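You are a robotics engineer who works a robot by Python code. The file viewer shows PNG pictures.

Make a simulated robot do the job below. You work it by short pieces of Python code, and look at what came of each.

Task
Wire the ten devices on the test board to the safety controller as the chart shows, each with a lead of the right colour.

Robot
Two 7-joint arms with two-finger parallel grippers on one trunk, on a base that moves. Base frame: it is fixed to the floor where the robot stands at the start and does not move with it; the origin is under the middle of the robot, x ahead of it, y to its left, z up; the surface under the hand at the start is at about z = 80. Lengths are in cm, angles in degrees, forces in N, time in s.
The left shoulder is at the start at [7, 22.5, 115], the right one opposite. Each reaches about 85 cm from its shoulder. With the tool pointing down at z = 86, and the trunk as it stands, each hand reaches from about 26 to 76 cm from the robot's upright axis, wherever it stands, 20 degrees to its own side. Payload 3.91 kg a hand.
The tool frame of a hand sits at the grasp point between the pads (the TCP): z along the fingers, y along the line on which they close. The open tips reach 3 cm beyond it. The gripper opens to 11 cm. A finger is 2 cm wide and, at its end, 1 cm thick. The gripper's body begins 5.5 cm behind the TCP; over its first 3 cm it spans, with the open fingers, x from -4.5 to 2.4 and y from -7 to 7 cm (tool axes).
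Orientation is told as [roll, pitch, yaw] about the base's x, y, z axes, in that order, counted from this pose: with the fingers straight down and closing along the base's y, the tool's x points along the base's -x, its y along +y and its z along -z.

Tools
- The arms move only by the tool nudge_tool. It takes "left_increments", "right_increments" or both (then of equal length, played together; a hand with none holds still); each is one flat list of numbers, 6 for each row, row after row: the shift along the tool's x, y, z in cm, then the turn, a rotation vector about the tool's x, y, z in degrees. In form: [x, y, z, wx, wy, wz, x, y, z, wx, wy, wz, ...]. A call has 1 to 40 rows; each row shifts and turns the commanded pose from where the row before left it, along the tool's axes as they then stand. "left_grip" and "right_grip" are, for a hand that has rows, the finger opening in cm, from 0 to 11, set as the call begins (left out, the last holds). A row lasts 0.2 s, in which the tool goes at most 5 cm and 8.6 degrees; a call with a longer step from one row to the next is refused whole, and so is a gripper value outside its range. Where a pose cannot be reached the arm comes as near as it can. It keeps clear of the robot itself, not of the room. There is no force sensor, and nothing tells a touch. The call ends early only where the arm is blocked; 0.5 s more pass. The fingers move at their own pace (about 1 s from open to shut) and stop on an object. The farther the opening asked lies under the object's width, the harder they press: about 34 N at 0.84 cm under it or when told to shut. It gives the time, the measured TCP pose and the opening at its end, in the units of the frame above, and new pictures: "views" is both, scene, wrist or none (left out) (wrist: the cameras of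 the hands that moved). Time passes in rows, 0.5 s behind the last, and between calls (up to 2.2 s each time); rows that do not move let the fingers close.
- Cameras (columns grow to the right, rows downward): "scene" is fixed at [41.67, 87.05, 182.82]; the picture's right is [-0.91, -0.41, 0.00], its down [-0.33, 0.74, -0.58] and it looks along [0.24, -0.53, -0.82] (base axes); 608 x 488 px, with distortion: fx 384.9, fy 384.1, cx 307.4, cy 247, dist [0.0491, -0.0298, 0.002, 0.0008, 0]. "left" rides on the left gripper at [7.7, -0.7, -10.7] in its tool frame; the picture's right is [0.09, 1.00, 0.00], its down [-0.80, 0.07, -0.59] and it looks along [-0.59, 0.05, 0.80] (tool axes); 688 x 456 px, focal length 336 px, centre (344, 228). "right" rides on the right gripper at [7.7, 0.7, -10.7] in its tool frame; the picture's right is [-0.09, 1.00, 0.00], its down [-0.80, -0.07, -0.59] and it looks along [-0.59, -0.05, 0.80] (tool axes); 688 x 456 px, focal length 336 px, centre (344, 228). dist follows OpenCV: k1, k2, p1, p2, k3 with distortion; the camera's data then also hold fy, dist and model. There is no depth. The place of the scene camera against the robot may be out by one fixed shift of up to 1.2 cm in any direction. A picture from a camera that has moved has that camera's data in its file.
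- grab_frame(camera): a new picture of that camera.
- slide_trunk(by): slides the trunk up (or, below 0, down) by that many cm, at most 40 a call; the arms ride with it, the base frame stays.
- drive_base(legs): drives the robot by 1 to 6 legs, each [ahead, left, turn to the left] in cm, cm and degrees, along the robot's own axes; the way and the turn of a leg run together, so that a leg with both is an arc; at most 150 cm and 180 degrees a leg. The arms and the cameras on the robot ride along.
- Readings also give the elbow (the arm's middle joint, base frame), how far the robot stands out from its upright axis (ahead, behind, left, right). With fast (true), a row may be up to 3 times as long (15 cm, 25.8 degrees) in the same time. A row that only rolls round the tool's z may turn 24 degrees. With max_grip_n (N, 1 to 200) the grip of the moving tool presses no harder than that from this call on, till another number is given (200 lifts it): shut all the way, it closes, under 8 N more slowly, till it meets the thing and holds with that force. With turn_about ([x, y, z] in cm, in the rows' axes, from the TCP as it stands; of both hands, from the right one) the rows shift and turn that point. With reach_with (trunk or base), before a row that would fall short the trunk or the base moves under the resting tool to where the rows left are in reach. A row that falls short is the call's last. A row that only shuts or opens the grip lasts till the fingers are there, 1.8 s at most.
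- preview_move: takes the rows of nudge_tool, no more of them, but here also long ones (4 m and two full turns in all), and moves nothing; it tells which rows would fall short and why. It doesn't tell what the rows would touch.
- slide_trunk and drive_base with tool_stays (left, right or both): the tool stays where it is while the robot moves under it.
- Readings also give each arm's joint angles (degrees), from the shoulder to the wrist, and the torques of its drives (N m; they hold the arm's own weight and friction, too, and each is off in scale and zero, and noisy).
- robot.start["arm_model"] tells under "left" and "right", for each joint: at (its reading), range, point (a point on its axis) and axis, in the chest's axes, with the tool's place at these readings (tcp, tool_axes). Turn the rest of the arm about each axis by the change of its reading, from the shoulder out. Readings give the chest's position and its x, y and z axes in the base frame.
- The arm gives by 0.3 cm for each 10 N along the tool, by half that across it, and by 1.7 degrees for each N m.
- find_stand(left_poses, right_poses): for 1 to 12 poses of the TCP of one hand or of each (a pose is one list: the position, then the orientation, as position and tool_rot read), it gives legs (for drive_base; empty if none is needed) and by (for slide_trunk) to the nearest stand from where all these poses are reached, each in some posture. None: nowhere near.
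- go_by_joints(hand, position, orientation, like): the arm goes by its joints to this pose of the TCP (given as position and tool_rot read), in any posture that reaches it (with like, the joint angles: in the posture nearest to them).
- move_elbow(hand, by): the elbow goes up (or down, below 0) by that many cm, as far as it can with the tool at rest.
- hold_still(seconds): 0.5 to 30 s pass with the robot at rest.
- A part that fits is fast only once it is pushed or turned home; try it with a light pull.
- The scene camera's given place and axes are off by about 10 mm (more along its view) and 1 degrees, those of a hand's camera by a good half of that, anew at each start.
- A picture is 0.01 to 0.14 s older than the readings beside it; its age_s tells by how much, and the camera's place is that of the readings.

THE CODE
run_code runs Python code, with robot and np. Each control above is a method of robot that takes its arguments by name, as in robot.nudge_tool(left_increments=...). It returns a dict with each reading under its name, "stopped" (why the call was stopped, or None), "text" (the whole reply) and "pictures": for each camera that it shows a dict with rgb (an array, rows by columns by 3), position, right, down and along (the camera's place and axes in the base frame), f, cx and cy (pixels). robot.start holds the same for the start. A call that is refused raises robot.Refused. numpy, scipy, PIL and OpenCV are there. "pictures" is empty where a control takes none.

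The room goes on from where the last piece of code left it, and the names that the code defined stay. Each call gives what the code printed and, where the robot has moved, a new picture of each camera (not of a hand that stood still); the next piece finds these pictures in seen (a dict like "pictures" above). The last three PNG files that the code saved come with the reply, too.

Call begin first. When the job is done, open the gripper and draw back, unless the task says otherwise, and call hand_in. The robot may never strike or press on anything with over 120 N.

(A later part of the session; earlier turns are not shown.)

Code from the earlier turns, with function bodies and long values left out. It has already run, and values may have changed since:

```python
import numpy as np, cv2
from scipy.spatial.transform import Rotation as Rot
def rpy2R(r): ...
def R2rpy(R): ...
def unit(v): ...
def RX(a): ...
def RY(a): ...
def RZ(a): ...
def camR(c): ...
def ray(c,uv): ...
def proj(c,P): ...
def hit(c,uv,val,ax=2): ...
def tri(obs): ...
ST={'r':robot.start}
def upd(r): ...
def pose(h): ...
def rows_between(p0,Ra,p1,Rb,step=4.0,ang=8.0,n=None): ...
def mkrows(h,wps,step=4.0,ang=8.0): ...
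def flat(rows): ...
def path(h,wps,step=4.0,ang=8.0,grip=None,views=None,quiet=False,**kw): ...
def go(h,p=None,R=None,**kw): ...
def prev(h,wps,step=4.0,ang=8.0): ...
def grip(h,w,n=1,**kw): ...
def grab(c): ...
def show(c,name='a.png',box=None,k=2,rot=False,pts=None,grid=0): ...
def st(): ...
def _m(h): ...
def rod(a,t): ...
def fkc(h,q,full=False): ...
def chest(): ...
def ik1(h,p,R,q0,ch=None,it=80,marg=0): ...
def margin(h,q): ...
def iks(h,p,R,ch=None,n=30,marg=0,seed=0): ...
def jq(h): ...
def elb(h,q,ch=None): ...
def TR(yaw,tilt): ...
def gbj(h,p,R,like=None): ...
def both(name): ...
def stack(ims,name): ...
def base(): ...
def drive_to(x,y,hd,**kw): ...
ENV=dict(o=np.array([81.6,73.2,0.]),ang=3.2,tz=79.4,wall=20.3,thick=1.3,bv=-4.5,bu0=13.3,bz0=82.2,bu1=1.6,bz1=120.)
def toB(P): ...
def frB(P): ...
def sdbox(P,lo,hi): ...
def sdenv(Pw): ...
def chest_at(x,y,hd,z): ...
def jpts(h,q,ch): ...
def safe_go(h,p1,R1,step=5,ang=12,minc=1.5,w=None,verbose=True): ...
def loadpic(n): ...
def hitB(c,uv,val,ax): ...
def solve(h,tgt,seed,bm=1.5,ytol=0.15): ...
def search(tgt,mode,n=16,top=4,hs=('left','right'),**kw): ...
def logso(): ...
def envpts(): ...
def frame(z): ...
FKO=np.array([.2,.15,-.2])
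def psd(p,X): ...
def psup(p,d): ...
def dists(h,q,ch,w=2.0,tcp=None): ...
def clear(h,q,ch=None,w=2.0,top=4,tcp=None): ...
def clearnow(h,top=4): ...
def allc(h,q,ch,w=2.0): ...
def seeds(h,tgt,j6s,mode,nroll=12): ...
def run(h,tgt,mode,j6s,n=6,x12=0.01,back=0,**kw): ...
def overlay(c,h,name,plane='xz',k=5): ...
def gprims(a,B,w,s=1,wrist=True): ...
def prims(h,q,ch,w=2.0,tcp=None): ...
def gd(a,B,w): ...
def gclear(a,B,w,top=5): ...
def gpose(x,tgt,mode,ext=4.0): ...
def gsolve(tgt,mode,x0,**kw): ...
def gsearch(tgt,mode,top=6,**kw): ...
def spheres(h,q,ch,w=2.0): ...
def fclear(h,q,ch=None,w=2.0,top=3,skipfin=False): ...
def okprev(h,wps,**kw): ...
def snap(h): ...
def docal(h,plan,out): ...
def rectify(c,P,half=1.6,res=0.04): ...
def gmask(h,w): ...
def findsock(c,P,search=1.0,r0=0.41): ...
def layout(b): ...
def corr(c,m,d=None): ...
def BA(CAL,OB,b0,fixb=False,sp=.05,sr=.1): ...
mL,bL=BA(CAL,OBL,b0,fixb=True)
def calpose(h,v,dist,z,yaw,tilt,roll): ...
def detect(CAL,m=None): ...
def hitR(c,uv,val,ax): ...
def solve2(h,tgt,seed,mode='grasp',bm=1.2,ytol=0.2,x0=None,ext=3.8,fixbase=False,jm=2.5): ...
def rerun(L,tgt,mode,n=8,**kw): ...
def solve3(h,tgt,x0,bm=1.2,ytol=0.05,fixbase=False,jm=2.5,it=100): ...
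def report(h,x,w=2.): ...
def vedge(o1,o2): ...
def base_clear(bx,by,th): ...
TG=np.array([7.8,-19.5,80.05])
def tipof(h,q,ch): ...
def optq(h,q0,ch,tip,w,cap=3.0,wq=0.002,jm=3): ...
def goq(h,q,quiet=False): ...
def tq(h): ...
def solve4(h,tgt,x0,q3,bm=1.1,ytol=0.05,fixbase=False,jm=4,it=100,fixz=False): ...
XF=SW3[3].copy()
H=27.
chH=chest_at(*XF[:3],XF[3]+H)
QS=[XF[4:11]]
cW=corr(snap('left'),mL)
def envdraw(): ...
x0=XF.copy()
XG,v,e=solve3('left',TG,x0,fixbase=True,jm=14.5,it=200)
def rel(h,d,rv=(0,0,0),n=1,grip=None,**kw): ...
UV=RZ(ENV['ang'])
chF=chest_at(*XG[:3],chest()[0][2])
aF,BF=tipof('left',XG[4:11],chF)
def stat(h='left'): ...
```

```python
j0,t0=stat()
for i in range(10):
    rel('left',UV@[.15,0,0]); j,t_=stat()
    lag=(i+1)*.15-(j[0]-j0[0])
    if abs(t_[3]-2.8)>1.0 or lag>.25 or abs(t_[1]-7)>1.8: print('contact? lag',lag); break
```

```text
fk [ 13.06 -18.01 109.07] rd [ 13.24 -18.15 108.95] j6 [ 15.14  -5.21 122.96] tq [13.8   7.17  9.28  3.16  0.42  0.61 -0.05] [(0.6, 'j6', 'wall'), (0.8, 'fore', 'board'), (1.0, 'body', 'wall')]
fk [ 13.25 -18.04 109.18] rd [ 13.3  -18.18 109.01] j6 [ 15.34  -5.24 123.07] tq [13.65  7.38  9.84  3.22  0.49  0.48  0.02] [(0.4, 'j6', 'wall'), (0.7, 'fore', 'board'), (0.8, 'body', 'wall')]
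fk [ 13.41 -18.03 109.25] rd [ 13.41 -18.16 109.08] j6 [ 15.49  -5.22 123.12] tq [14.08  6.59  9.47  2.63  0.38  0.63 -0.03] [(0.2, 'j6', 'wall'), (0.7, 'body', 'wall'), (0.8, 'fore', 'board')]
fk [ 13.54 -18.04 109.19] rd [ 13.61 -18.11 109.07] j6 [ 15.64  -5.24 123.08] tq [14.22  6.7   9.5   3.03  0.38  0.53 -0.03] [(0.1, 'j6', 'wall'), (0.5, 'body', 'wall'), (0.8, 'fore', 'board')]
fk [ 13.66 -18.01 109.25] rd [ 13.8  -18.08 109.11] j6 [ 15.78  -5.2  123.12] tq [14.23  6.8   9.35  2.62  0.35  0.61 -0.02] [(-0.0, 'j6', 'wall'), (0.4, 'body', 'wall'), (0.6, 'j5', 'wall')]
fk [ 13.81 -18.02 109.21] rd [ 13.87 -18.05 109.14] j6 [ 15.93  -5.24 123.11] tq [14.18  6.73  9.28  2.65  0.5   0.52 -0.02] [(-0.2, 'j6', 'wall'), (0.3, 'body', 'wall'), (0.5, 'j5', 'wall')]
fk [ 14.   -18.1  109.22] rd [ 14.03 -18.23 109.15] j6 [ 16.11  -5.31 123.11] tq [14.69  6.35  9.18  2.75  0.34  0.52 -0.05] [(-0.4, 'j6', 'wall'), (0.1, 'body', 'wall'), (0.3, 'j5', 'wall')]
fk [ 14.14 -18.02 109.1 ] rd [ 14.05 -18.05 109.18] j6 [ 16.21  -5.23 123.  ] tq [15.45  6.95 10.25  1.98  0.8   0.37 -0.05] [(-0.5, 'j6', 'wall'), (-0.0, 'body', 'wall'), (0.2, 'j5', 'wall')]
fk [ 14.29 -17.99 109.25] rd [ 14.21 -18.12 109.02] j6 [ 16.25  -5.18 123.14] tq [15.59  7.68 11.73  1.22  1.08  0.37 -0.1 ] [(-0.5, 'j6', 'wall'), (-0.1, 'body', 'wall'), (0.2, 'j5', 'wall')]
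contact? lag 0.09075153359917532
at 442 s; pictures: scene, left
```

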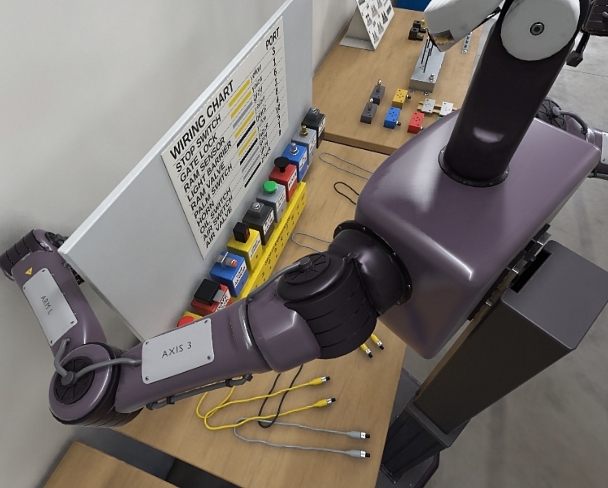

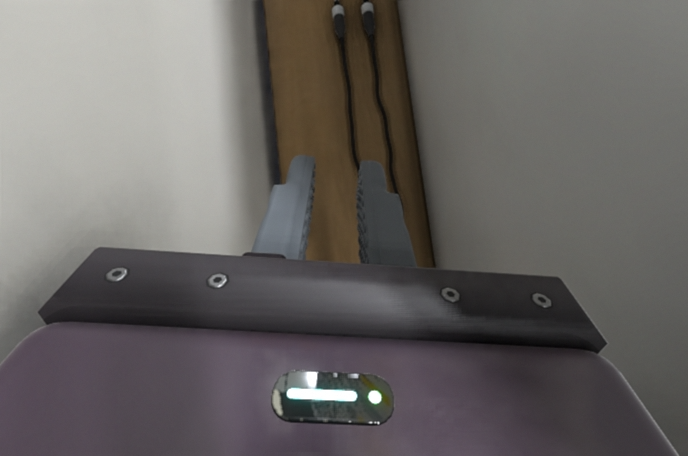

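```python
rel('left',UV@[-.7,0,0]); stat()
ENV.update(wall=21.55,bu0=14.15,bu1=2.05,thick=1.4); EP,EN=envpts()
TG=np.array([7.9,-19.5,80.05])
XG,v,e=solve3('left',TG,XG,fixbase=True,jm=14.5,it=200); report('left',XG,XG[12]);print(v,e)
chF=chest_at(*XG[:3],chest()[0][2]);aF,BF=tipof('left',XG[4:11],chF)
def fkpose(h='left'): return tipof(h,jq(h),chest_at(*base(),chest()[0][2]))
def servo(a,B,h='left',**kw):
    a0,B0=fkpose(h);return rel(h,a-a0,np.degrees(Rot.from_matrix(B@B0.T).as_rotvec()),**kw)
servo(aF+UV@[-.3,.6,0],BF,n=2);stat()
servo(aF+UV@[-.1,.3,0],BF);stat()
servo(aF+UV@[0,.1,0],BF);stat();print(jq('left'),XG[4:11])
for w in(8,10):
    grip('left',w);stat()
cW=corr(snap('left'),mL);show(cW,'a.png',box=(150,0,550,280),k=3.4,pts=proj(cW,envdraw()),grid=10)
```

```text
fk [ 13.7  -17.91 109.13] rd [ 13.77 -18.03 109.02] j6 [ 15.75  -5.12 123.04] tq [14.71  6.52  9.04  2.58  0.4   0.65 -0.07] [(-0.0, 'j6', 'wall'), (0.4, 'body', 'wall'), (0.7, 'j5', 'wall')]
left [  32.46   48.89  -22.7   114.88   55.84   58.27  -58.22   70.94  -69.5    23.64 -157.5     0.14   11.  ] z [-0.09 -0.68 -0.73] x [-0.11 -0.72  0.69] j6 [15.73 -6.41 96.91] ax [-0.87  0.41 -0.27] [(0.1, 'j6', 'brace'), (0.1, 'j6', 'wall'), (0.2, 'fore', 'board'), (0.3, 'fin2', 'wall'), (0.8, 'fore', 'brace'), (0.8, 'body', 'wall'), (0.8, 'j5', 'wall')]
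-3.5399271108849106e-07 2.273083886377329e-07
fk [ 13.16 -18.75 109.59] rd [ 13.16 -18.85 109.55] j6 [ 15.63  -5.94 123.4 ] tq [14.27  6.39  9.18  2.54  0.37  0.6  -0.09] [(0.4, 'fore', 'board'), (0.5, 'j6', 'wall'), (1.0, 'j5', 'wall')]
fk [ 13.38 -18.95 109.74] rd [ 13.46 -18.97 109.7 ] j6 [ 15.86  -6.13 123.54] tq [14.53  6.08  9.44  2.78  0.38  0.47 -0.02] [(0.3, 'j6', 'wall'), (0.3, 'fore', 'board'), (0.8, 'j5', 'wall')]
fk [ 13.59 -19.02 109.61] rd [ 13.6  -19.05 109.41] j6 [ 16.01  -6.09 123.32] tq [14.69  6.12  9.7   2.81  0.43  0.56 -0.05] [(0.1, 'j6', 'wall'), (0.3, 'fore', 'board'), (0.7, 'j5', 'wall')]
[  54.4   57.9  -55.8   70.3  -70.6   23.1 -158.8] [  55.84   58.27  -58.22   70.94  -69.5    23.64 -157.5 ]
fk [ 13.65 -18.97 109.6 ] rd [ 13.64 -19.09 109.45] j6 [ 16.07  -6.1  123.37] tq [14.19  6.47  9.55  2.52  0.39  0.57 -0.02] [(0.1, 'j6', 'wall'), (0.3, 'fore', 'board'), (0.6, 'j5', 'wall')]
fk [ 13.58 -18.94 109.52] rd [ 13.62 -19.08 109.44] j6 [ 16.04  -6.1  123.31] tq [14.03  6.72  9.45  3.14  0.44  0.53 -0.05] [(0.1, 'j6', 'wall'), (0.3, 'fore', 'board'), (0.6, 'j5', 'wall')]
at 447 s; pictures: scene, left, a.png
```

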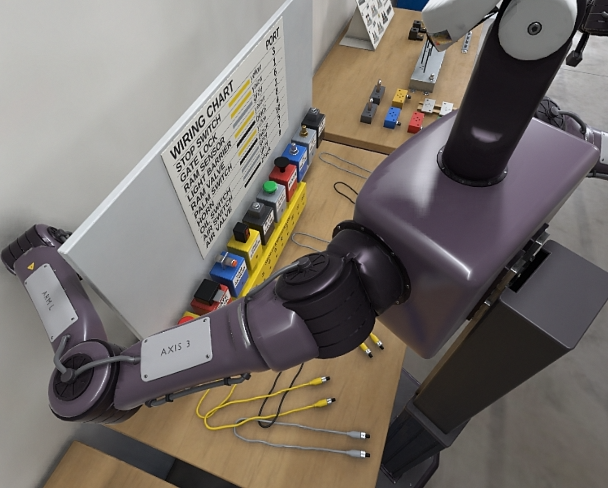

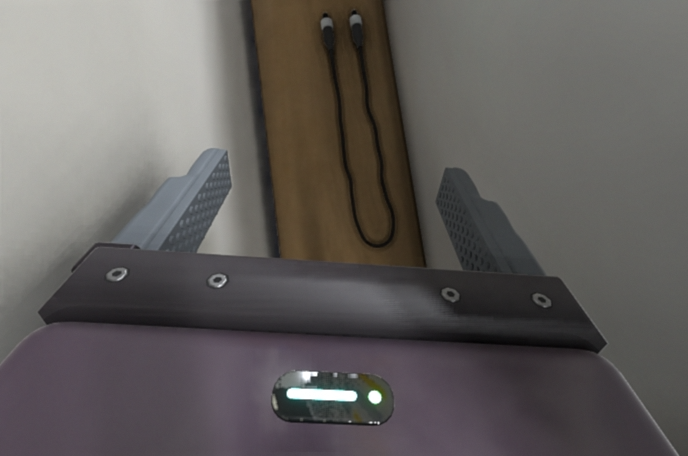

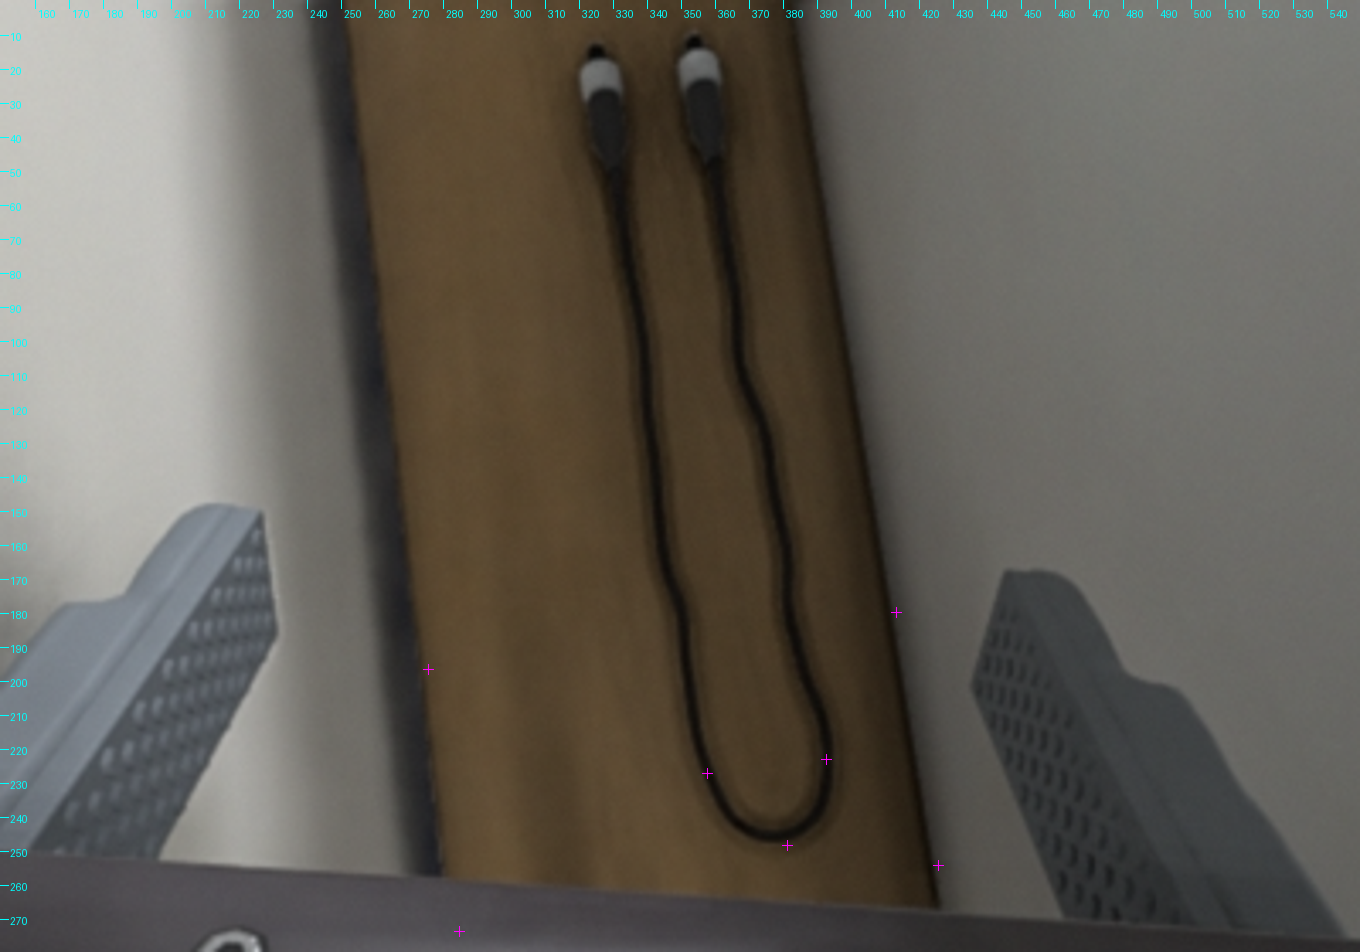

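```python
rel('left',UV@[-.35,.1,0]); j,t0=stat()
for dz in(-5,-5,-4,-3,-2):
    upd(robot.slide_trunk(by=dz)); j,t_=stat()
    if np.abs(t_-t0)[:5].max()>1.6 or ST['r']['stopped']: print('contact?');break
cW=corr(snap('left'),mL);show(cW,'a.png',box=(200,0,520,280),k=4,pts=proj(cW,envdraw()),grid=10)
```

```text
fk [ 13.26 -18.97 109.64] rd [ 13.26 -19.08 109.56] j6 [ 15.73  -6.1  123.4 ] tq [14.39  6.71  9.94  2.35  0.44  0.62 -0.06] [(0.3, 'fore', 'board'), (0.4, 'j6', 'wall'), (1.0, 'j5', 'wall')]
fk [ 13.22 -18.88 104.67] rd [ 13.33 -18.97 104.54] j6 [ 15.67  -6.01 118.43] tq [14.14  5.91  9.62  2.51  0.46  0.51 -0.06] [(0.4, 'fore', 'board'), (0.4, 'j6', 'wall'), (1.1, 'body', 'wall')]
fk [ 13.33 -18.89  99.81] rd [ 13.32 -18.91  99.58] j6 [ 15.77  -6.01 113.57] tq [14.02  5.58  8.83  2.7   0.53  0.5  -0.04] [(0.3, 'j6', 'wall'), (0.4, 'fore', 'board'), (1.0, 'body', 'wall')]
fk [ 13.3  -18.87  95.8 ] rd [ 13.37 -18.93  95.74] j6 [ 15.75  -6.   109.56] tq [13.65  6.11  9.23  2.64  0.57  0.55 -0.08] [(0.4, 'j6', 'wall'), (0.4, 'fore', 'board'), (1.0, 'body', 'wall')]
fk [ 13.26 -18.95  92.62] rd [ 13.35 -19.05  92.65] j6 [ 15.72  -6.1  106.4 ] tq [13.91  7.16  9.65  3.    0.48  0.59 -0.06] [(0.3, 'fore', 'board'), (0.4, 'j6', 'wall'), (1.0, 'body', 'wall')]
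fk [ 13.3  -18.87  90.69] rd [ 13.29 -19.07  90.5 ] j6 [ 15.75  -6.   104.45] tq [13.51  6.    9.21  2.66  0.55  0.54 -0.07] [(0.4, 'j6', 'wall'), (0.4, 'fore', 'board'), (1.0, 'body', 'wall')]
at 453 s; pictures: scene, right, left, a.png
```

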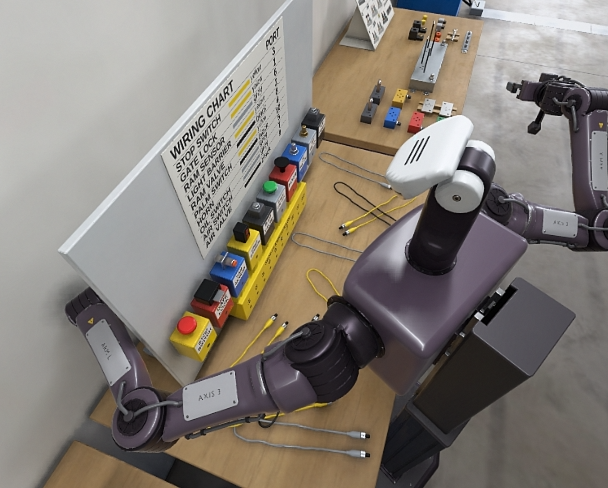

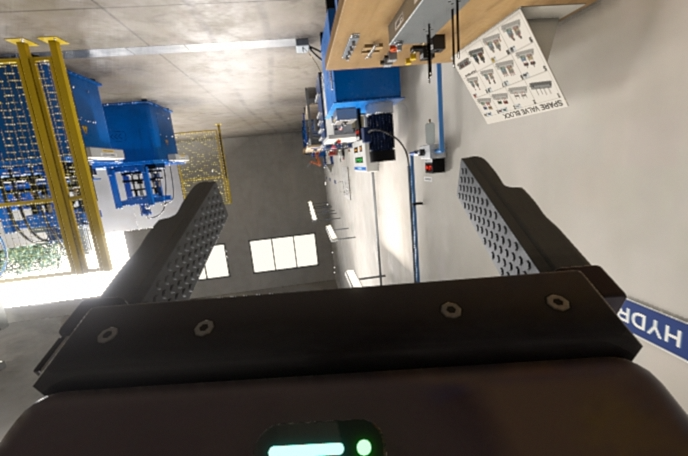

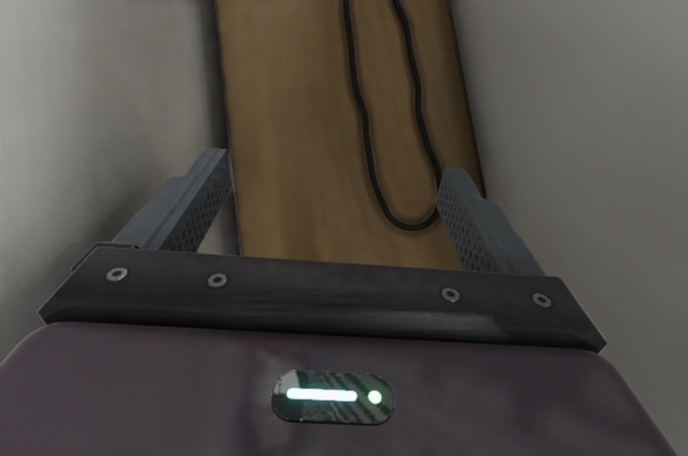

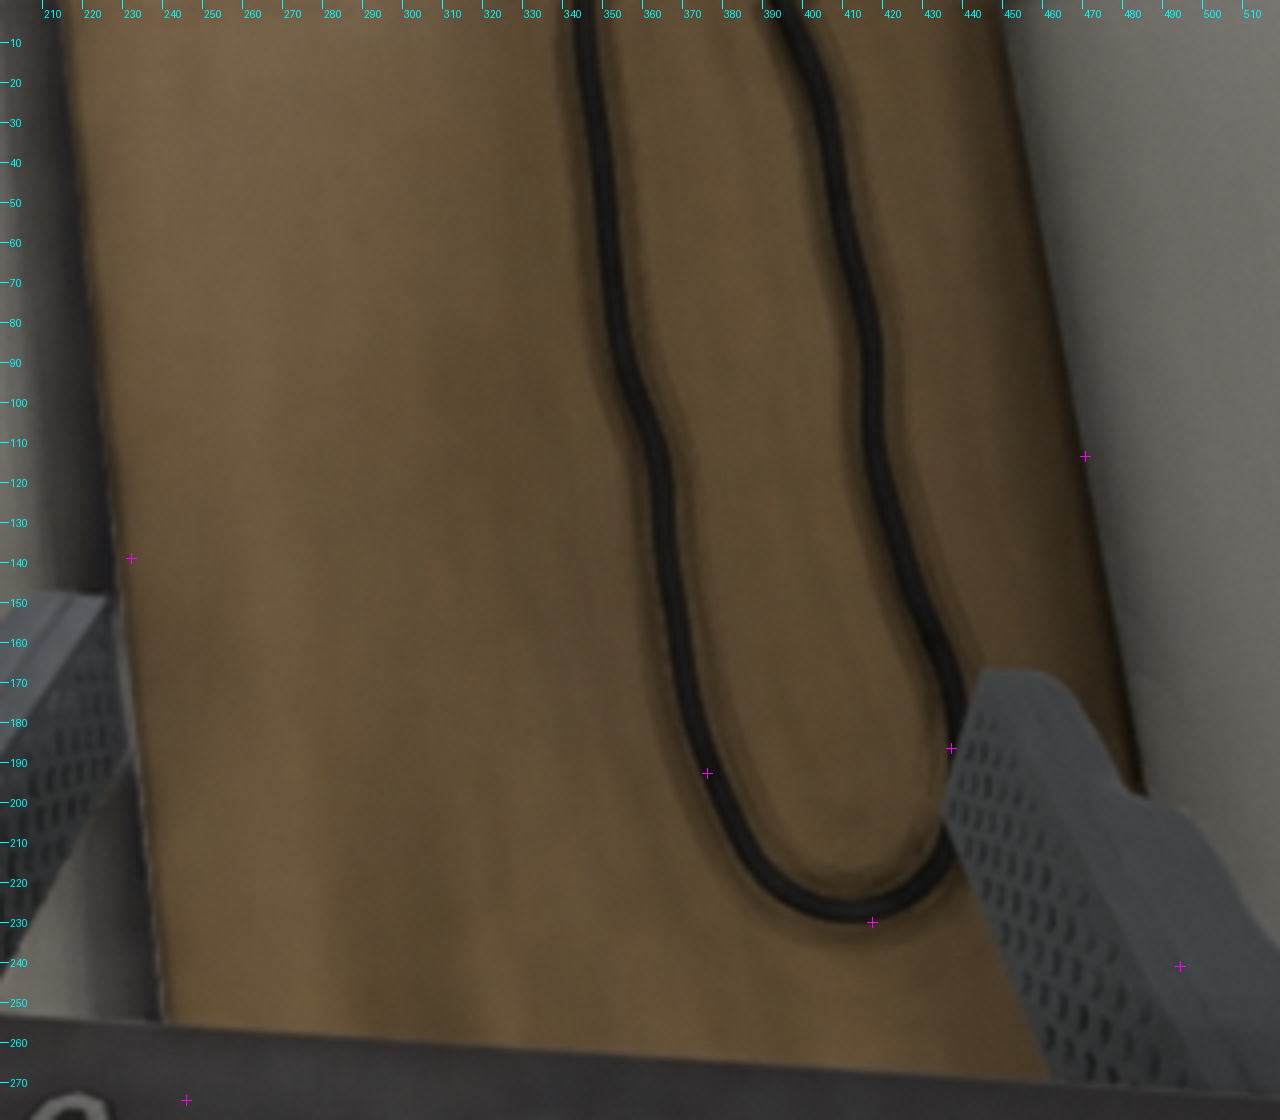

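```python
LP=np.array([toB(hit(cW,uv,80.2))[0] for uv in [(368,160),(376,192),(388,216),(400,224.5),(414,227),(428,221),(436,211),(439,180)]]);print(LP)
a,B=pose('left');w=ST['r']['left_width']
for sx in(1,-1):
    for sy in(1,-1): print(sx,sy,proj(cW,a+B@[sx,sy*w/2,3]),toB(a+B@[sx,sy*w/2,3])[0])
af,Bf=fkpose();print('fk corner',toB(af+Bf@[-.9,5.5,3]),np.degrees(Rot.from_matrix(B@Bf.T).as_rotvec()),B[:,1])
TG=np.array([7.75,-19.85,80.05])
XG,v,e=solve3('left',TG,XG,fixbase=True,jm=14.0,it=200); report('left',XG,XG[12]);print(v,e,chest()[0],jq('left'))
```

```text
[[  9.85 -24.2   80.2 ]
 [  9.61 -21.72  80.2 ]
 [  8.99 -19.84  80.2 ]
 [  8.21 -19.11  80.2 ]
 [  7.21 -18.8   80.2 ]
 [  6.1  -19.1   80.2 ]
 [  5.39 -19.76  80.2 ]
 [  4.77 -22.05  80.2 ]]
1 1 [442.88 164.74] [  7.84 -20.82  88.99]
1 -1 [230.01 147.12] [ 17.66 -22.79  89.05]
-1 1 [432.57 200.25] [  8.13 -19.4   87.61]
-1 -1 [234.54 185.02] [ 17.95 -21.38  87.67]
fk corner [[  7.66 -19.18  87.84]] [-0.02  0.25 -0.01] [-0.99  0.14 -0.01]
left [  32.46   48.89  -22.7   114.42   55.35   58.02  -57.03   70.85  -70.     24.36 -158.      0.12   11.  ] z [-0.1  -0.7  -0.71] x [-0.12 -0.7   0.7 ] j6 [15.75 -6.48 96.59] ax [-0.87  0.4  -0.27] [(0.1, 'j6', 'brace'), (0.1, 'j6', 'wall'), (0.2, 'fore', 'board'), (0.4, 'fin2', 'wall'), (0.7, 'fore', 'brace'), (0.7, 'j5', 'wall'), (0.8, 'body', 'wall')]
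-1.1149507539442993e-08 3.857163839040602e-08 [ 32.87  48.74 122.47] [  55.3   59.1  -57.7   71.9  -69.5   23.9 -157.3]
at 453 s; pictures: none, as the robot has not moved
```

```python
chF=chest_at(*XG[:3],chest()[0][2]);aF,BF=tipof('left',XG[4:11],chF)
def corner():
    af,Bf=fkpose();a,B=pose('left');w=ST['r']['left_width'];return toB(af+Bf@[-.9,w/2,3])[0],toB(a+B@[-.9,w/2,3])[0]
servo(aF,BF);stat();print(corner())
grip('left',11);j,t0=stat();print(corner(),jq('left'))
for dz in(-2,-1.5,-1,-.7,-.6):
    upd(robot.slide_trunk(by=dz)); j,t_=stat();print('   ',corner())
    if np.abs(t_-t0)[:5].max()>1.6 or abs(t_[4]-.5)>.4 or ST['r']['stopped']: print('contact?');break
cW=corr(snap('left'),mL);show(cW,'a.png',box=(330,80,560,280),k=5,grid=10)
```

```text
fk [ 13.36 -19.6   90.92] rd [ 13.4  -19.76  90.9 ] j6 [ 15.98  -6.52 104.45] tq [13.82  6.45  9.82  3.17  0.45  0.53  0.01] [(0.1, 'fore', 'board'), (0.1, 'j6', 'wall'), (0.8, 'j5', 'wall')]
(array([  8.18, -20.  ,  88.1 ]), array([  8.22, -20.18,  88.09]))
fk [ 13.34 -19.54  90.88] rd [ 13.27 -19.58  90.73] j6 [ 15.85  -6.46 104.42] tq [14.67  6.85 10.69  2.14  1.03  0.23 -0.04] [(0.1, 'fore', 'board'), (0.3, 'j6', 'wall'), (0.6, 'fin2', 'wall')]
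(array([  7.73, -19.88,  88.04]), array([  7.65, -19.92,  87.91])) [  55.4   58.4  -57.6   71.5  -69.2   24.4 -157.4]
fk [ 13.27 -19.66  88.91] rd [ 13.2  -19.76  88.99] j6 [ 15.77  -6.6  102.48] tq [14.57  6.21  9.31  1.31  0.66  0.23  0.02] [(0.1, 'fore', 'board'), (0.3, 'j6', 'wall'), (0.6, 'fin2', 'wall')]
    (array([  7.67, -19.99,  86.05]), array([  7.59, -20.09,  86.14]))
fk [ 13.29 -19.59  87.36] rd [ 13.36 -19.63  87.45] j6 [ 15.77  -6.54 100.94] tq [14.84  6.82  9.25  0.87  0.73  0.2   0.06] [(0.1, 'fore', 'board'), (0.3, 'j6', 'wall'), (0.6, 'fin2', 'wall')]
    (array([  7.69, -19.9 ,  84.48]), array([  7.75, -19.94,  84.59]))
fk [ 13.27 -19.61  86.43] rd [ 13.34 -19.69  86.23] j6 [ 15.76  -6.55 100.01] tq [15.41  6.17  9.73  1.59  0.84  0.44 -0.06] [(0.1, 'fore', 'board'), (0.3, 'j6', 'wall'), (0.6, 'fin2', 'wall')]
    (array([  7.66, -19.94,  83.58]), array([  7.71, -20.02,  83.4 ]))
fk [ 13.4  -19.56  85.75] rd [ 13.18 -19.66  85.65] j6 [15.79 -6.51 99.35] tq [15.12  6.18  9.92  1.31  0.81  0.35  0.03] [(0.1, 'fore', 'board'), (0.3, 'j6', 'wall'), (0.5, 'fin2', 'wall')]
    (array([  7.81, -19.9 ,  82.87]), array([  7.58, -19.99,  82.78]))
fk [ 13.35 -19.52  85.16] rd [ 13.25 -19.66  85.16] j6 [15.78 -6.48 98.76] tq [14.66  6.57  9.9   1.12  0.94  0.26  0.01] [(0.1, 'fore', 'board'), (0.3, 'j6', 'wall'), (0.6, 'j6', 'brace')]
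    (array([  7.76, -19.86,  82.28]), array([  7.64, -19.99,  82.3 ]))
contact?
at 458 s; pictures: scene, right, left, a.png
```

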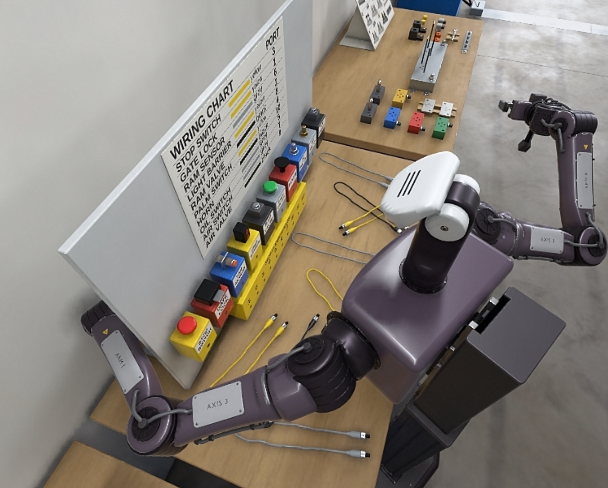

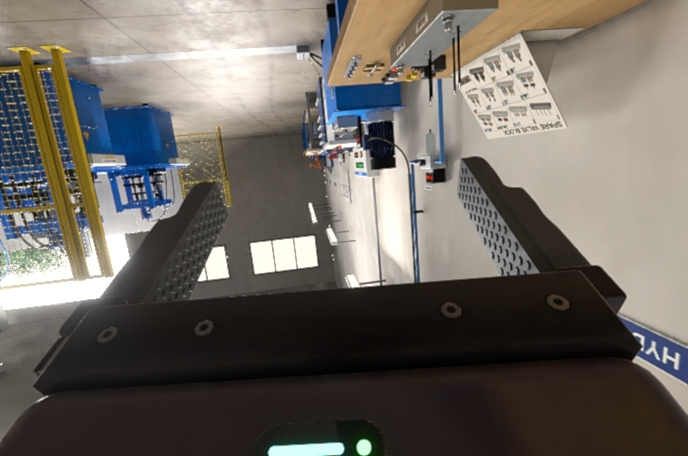

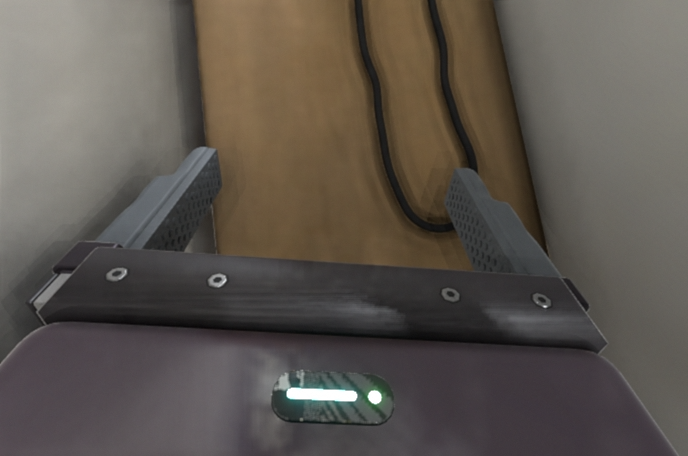

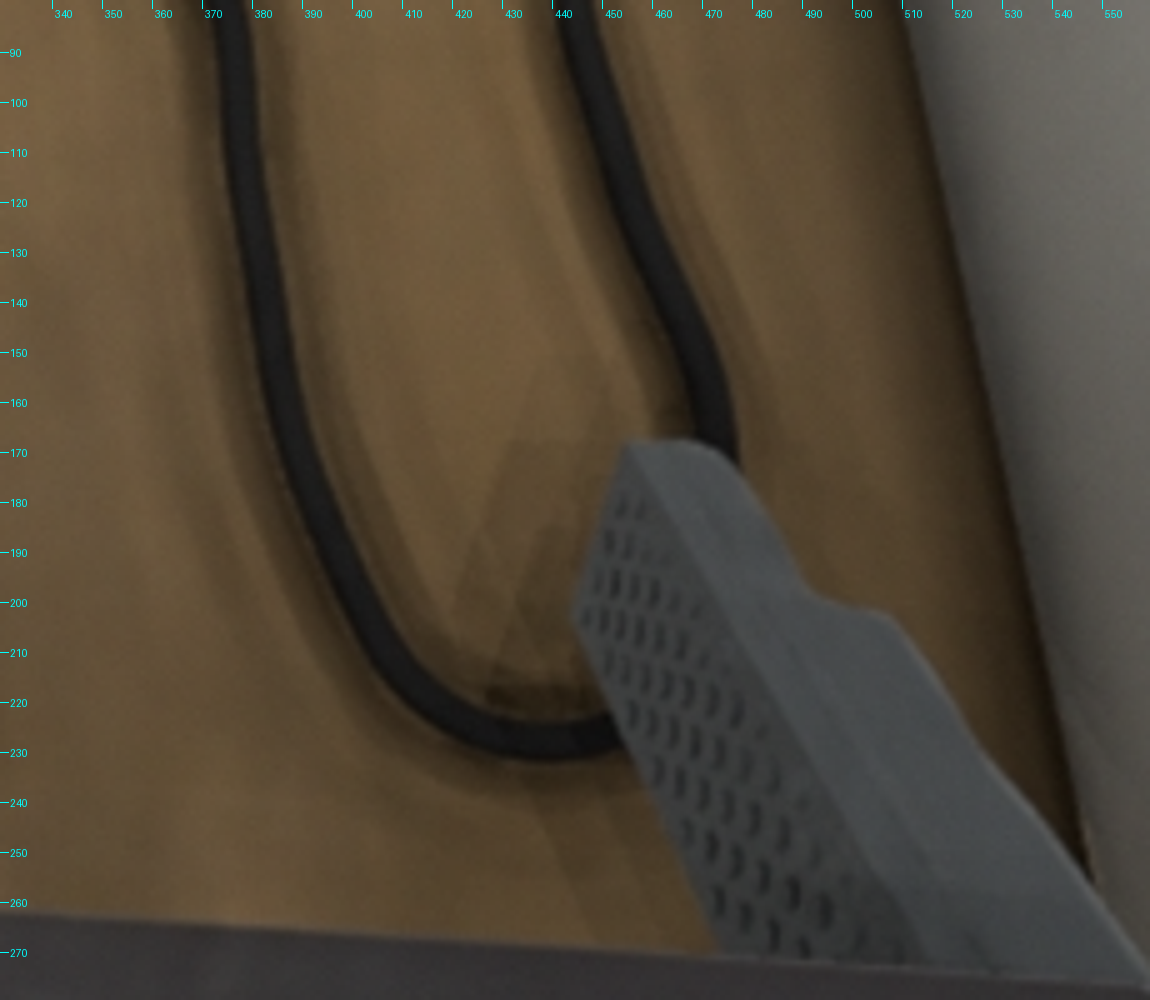

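```python
grip('left',10.3);j,t0=stat();print(corner())
for dz in(-.6,-.5,-.4,-.3,-.25,-.2):
    upd(robot.slide_trunk(by=dz)); j,t_=stat();print('   ',corner(),chest()[0][2])
    if t_[0]<11.8 or abs(t_[4]-.5)>.5 or abs(t_[3]-2.7)>1.5 or ST['r']['stopped']: print('contact?');break
cW=corr(snap('left'),mL);show(cW,'a.png',box=(330,80,560,280),k=5,grid=10)
```

```text
fk [ 13.32 -19.5   85.1 ] rd [ 13.35 -19.54  85.  ] j6 [15.91 -6.44 98.65] tq [14.31  5.99  9.35  2.79  0.4   0.61 -0.04] [(0.1, 'fore', 'board'), (0.2, 'j6', 'wall'), (0.6, 'j6', 'brace')]
(array([  7.98, -19.88,  82.28]), array([  8.  , -19.92,  82.2 ]))
fk [ 13.29 -19.6   84.6 ] rd [ 13.33 -19.63  84.39] j6 [15.88 -6.52 98.13] tq [14.36  6.9   9.49  2.79  0.5   0.55 -0.07] [(0.1, 'fore', 'board'), (0.2, 'j6', 'wall'), (0.5, 'j6', 'brace')]
    (array([  7.95, -19.98,  81.77]), array([  7.98, -20.01,  81.59])) 116.24
fk [ 13.34 -19.53  84.01] rd [ 13.21 -19.62  84.03] j6 [15.9  -6.45 97.56] tq [13.93  6.87  9.25  2.68  0.5   0.51 -0.04] [(0.1, 'fore', 'board'), (0.2, 'j6', 'wall'), (0.4, 'j6', 'brace')]
    (array([  8.01, -19.91,  81.18]), array([  7.86, -20.01,  81.23])) 115.66
fk [ 13.34 -19.53  83.66] rd [ 13.45 -19.66  83.59] j6 [15.93 -6.45 97.2 ] tq [13.92  6.8   9.92  2.96  0.47  0.47 -0.02] [(0.1, 'fore', 'board'), (0.2, 'j6', 'wall'), (0.3, 'j6', 'brace')]
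    (array([  8.  , -19.92,  80.84]), array([  8.1 , -20.05,  80.79])) 115.4
fk [ 13.39 -19.53  83.31] rd [ 13.42 -19.51  83.17] j6 [15.97 -6.44 96.83] tq [14.12  6.14  9.37  2.66  0.56  0.58 -0.03] [(0.1, 'fore', 'board'), (0.1, 'j6', 'wall'), (0.2, 'j6', 'brace')]
    (array([  8.05, -19.92,  80.48]), array([  8.06, -19.9 ,  80.37])) 115.04
fk [ 13.29 -19.53  83.02] rd [ 13.33 -19.61  82.99] j6 [15.88 -6.45 96.56] tq [14.34  6.54  9.48  2.58  0.48  0.55 -0.02] [(0.1, 'j6', 'brace'), (0.1, 'fore', 'board'), (0.2, 'j6', 'wall')]
    (array([  7.95, -19.91,  80.2 ]), array([  7.98, -19.99,  80.19])) 114.71
fk [ 13.38 -19.56  82.98] rd [ 13.46 -19.63  82.86] j6 [15.98 -6.46 96.49] tq [14.16  5.62  8.85  2.35  0.24  0.48 -0.12] [(0.1, 'fore', 'board'), (0.1, 'j6', 'brace'), (0.1, 'j6', 'wall')]
    (array([  8.04, -19.94,  80.16]), array([  8.1 , -20.01,  80.06])) 114.72
at 464 s; pictures: scene, right, left, a.png
```

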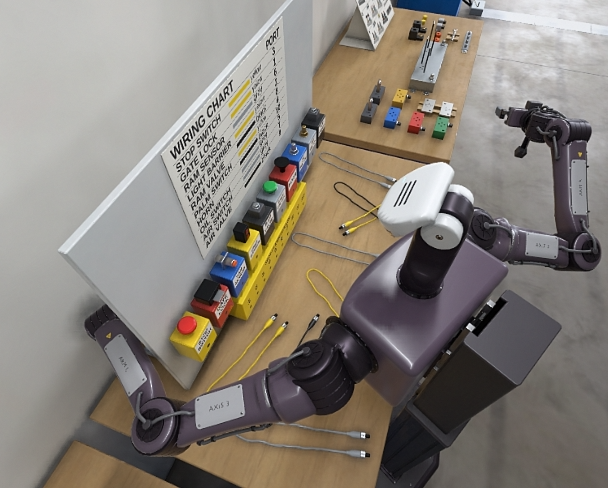

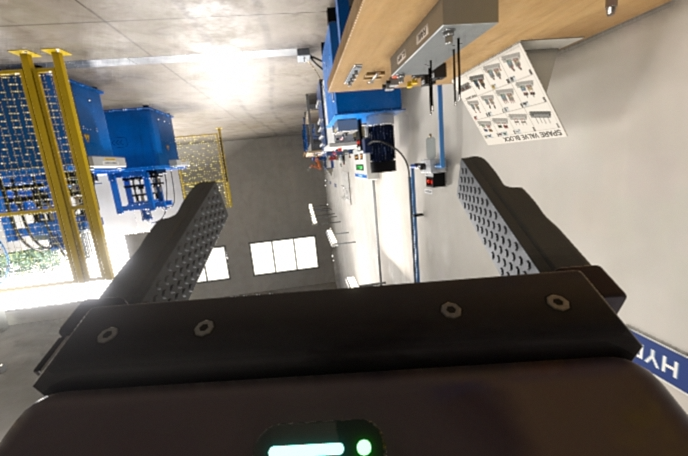

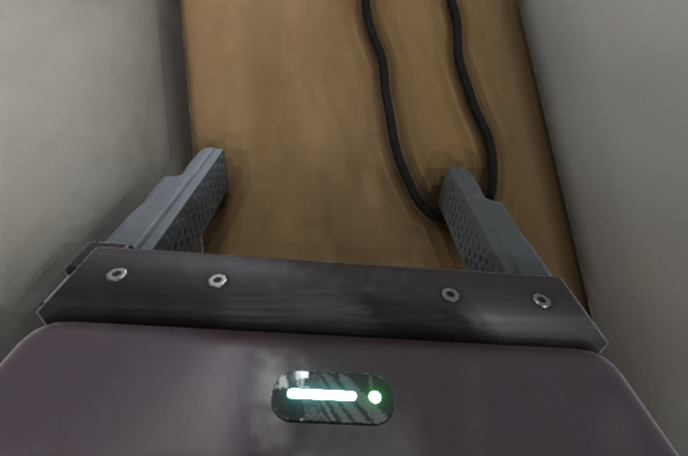

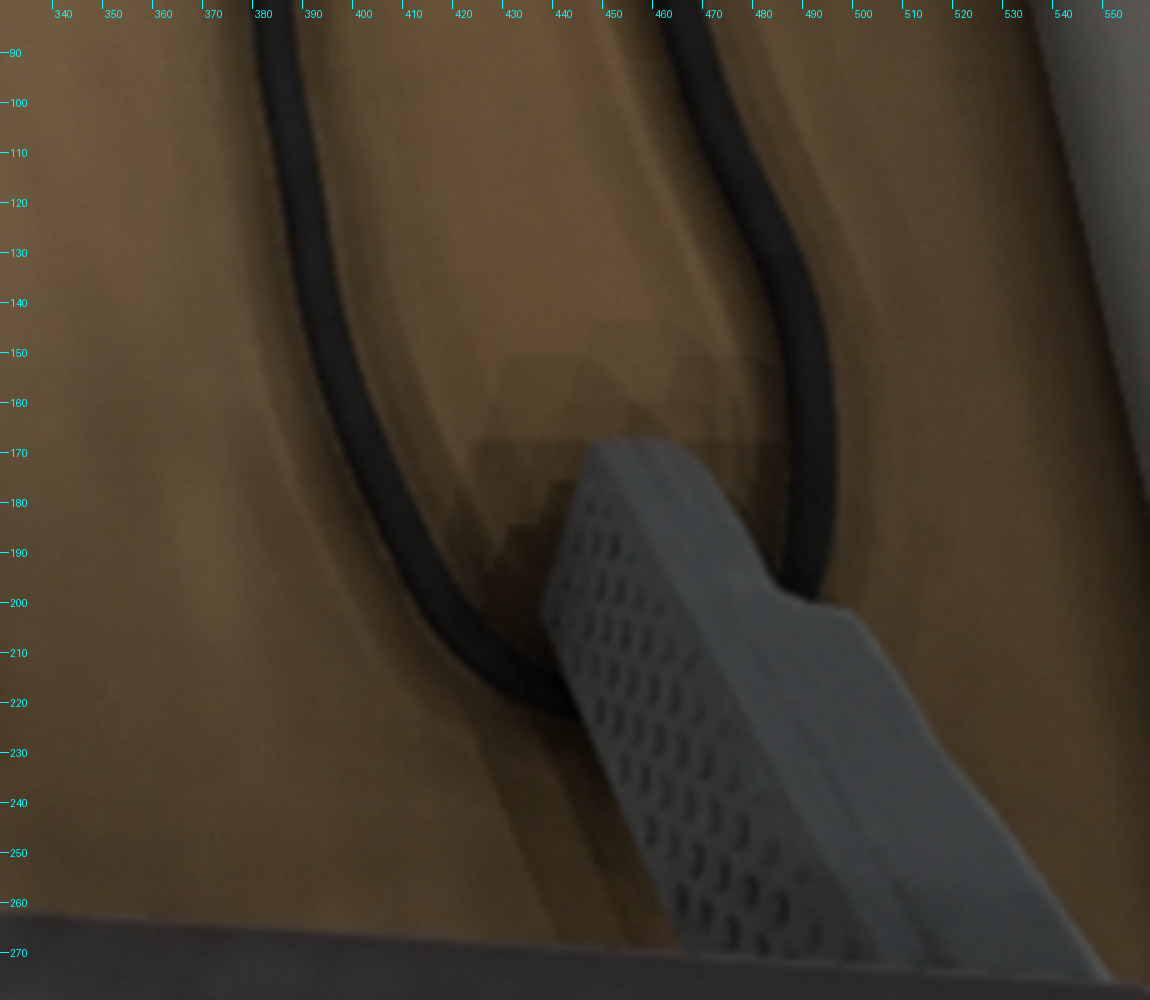

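```python
upd(robot.slide_trunk(by=-.1)); stat();print(corner())
ims=[]
for w in(8,5,2.5):
    grip('left',w);stat();c_=snap('left');ims.append(show(c_,None,box=(220,90,540,270),k=3))
stack(ims,'a.png')
```

```text
fk [ 13.34 -19.52  82.93] rd [ 13.46 -19.63  82.85] j6 [15.98 -6.44 96.46] tq [13.26  5.14  7.95  2.69  0.16  0.32 -0.09] [(0.1, 'j6', 'brace'), (0.1, 'fore', 'board'), (0.1, 'j6', 'wall')]
(array([  8.02, -19.9 ,  80.12]), array([  8.12, -20.01,  80.07]))
fk [ 13.26 -19.45  82.8 ] rd [ 13.15 -19.49  82.85] j6 [15.98 -6.32 96.26] tq [13.29  5.74  8.06  1.76  0.97 -0.28 -0.15] [(0.0, 'j6', 'brace'), (0.1, 'j6', 'wall'), (0.2, 'fore', 'board')]
fk [ 13.31 -19.49  82.79] rd [ 13.26 -19.57  82.93] j6 [16.04 -6.45 96.34] tq [13.31  5.1   8.21  2.47  0.88  0.07 -0.08] [(0.1, 'j6', 'wall'), (0.1, 'fore', 'board'), (0.1, 'j6', 'brace')]
fk [ 13.21 -19.49  82.77] rd [ 13.14 -19.5   82.8 ] j6 [15.96 -6.43 96.29] tq [14.2   5.36  8.33  1.14  1.21 -0.21 -0.12] [(0.0, 'j6', 'brace'), (0.1, 'fore', 'board'), (0.2, 'j6', 'wall')]
at 467 s; pictures: scene, left, a.png
```

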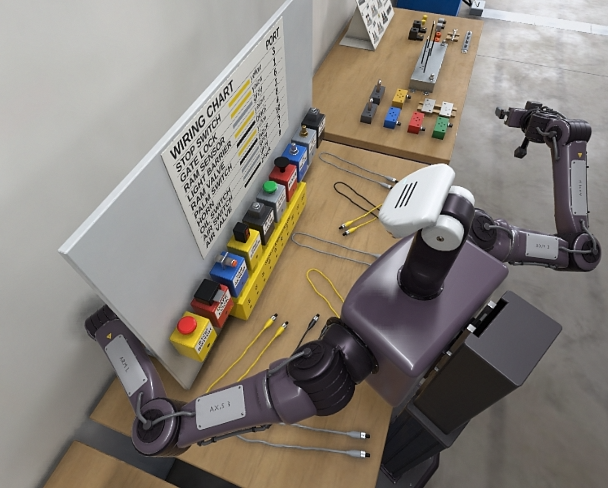

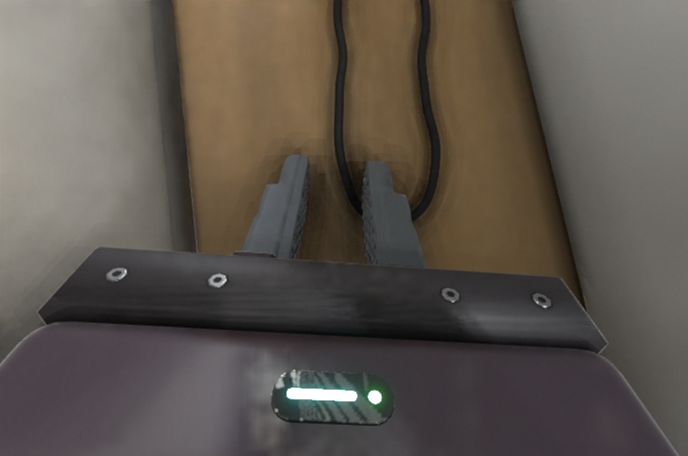

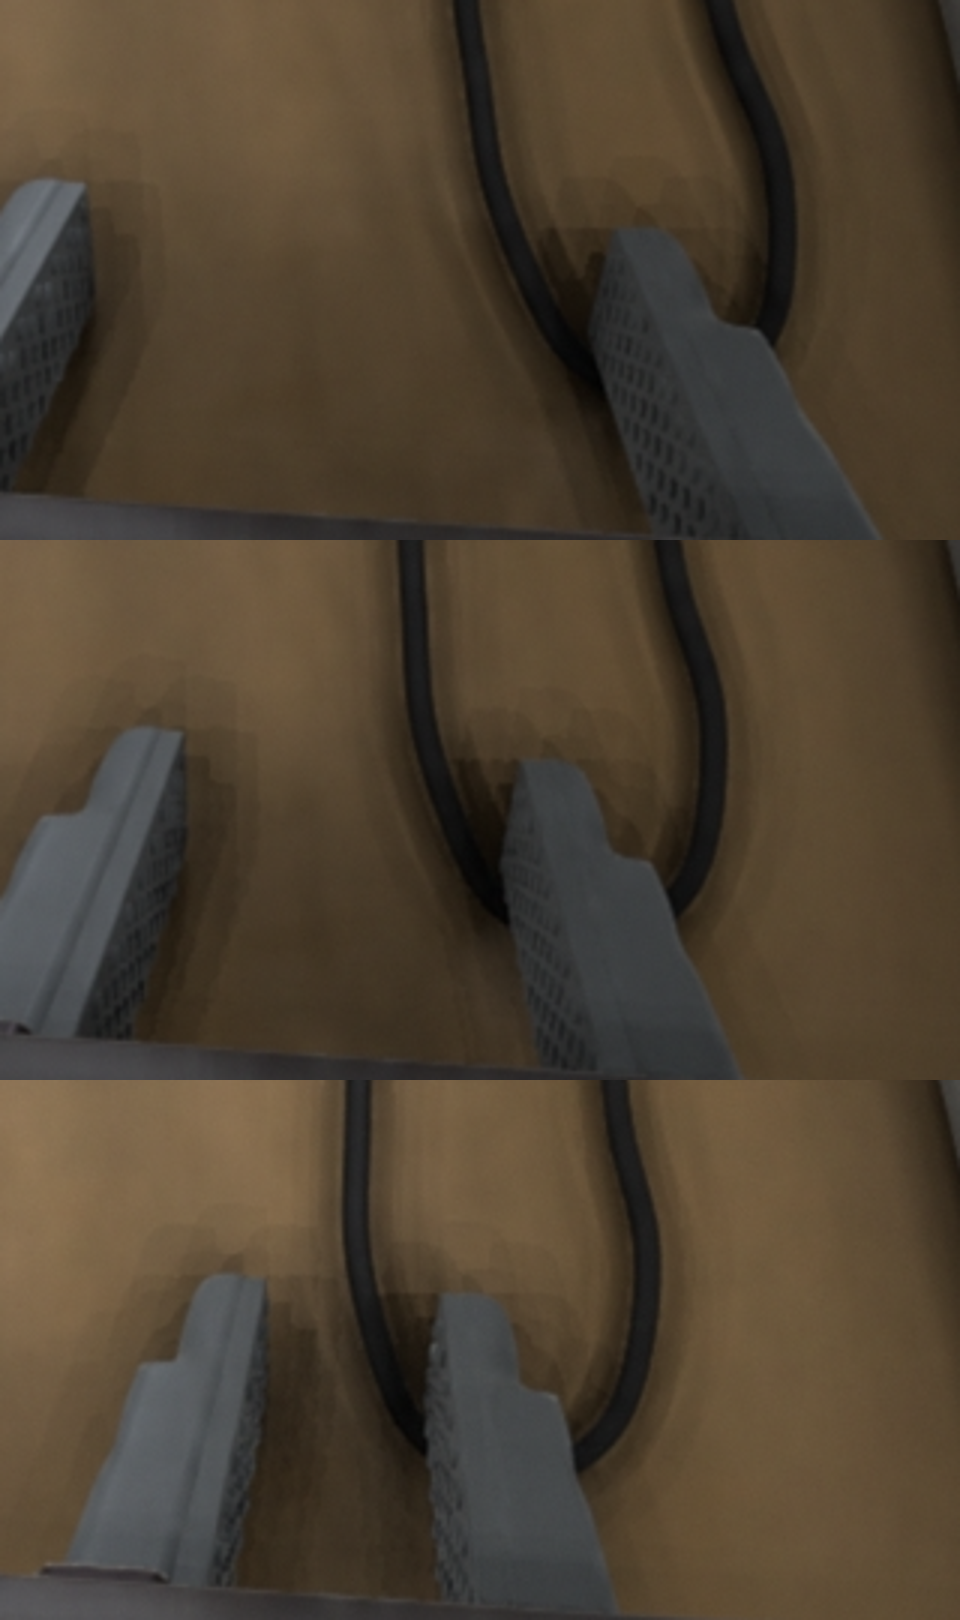

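```python
print(grip('left',0));stat();ims=[show(snap('left'),None,box=(220,90,540,270),k=3)]
upd(robot.slide_trunk(by=1));stat();ims.append(show(snap('left'),None,box=(220,90,540,270),k=3))
upd(robot.slide_trunk(by=3));stat();ims.append(show(snap('left'),None,box=(220,90,540,270),k=3));print(ST['r']['left_width'])
stack(ims,'a.png')
```

```text
0.37
fk [ 13.27 -19.54  82.79] rd [ 13.2  -19.59  82.83] j6 [15.99 -6.43 96.27] tq [13.91  4.86  8.68  1.32  1.06 -0.12 -0.12] [(0.1, 'j6', 'brace'), (0.1, 'j6', 'wall'), (0.1, 'fore', 'board')]
fk [ 13.31 -19.6   83.82] rd [ 13.36 -19.7   83.62] j6 [15.91 -6.48 97.32] tq [14.74  6.38  9.68  2.65  0.39  0.65 -0.02] [(0.1, 'fore', 'board'), (0.2, 'j6', 'wall'), (0.3, 'j6', 'brace')]
fk [ 13.35 -19.56  86.82] rd [ 13.41 -19.68  86.59] j6 [ 15.97  -6.46 100.32] tq [14.65  6.92  9.72  3.    0.4   0.53 -0.02] [(0.1, 'j6', 'wall'), (0.1, 'fore', 'board'), (0.8, 'j5', 'wall')]
0.33
at 470 s; pictures: scene, right, left, a.png
```

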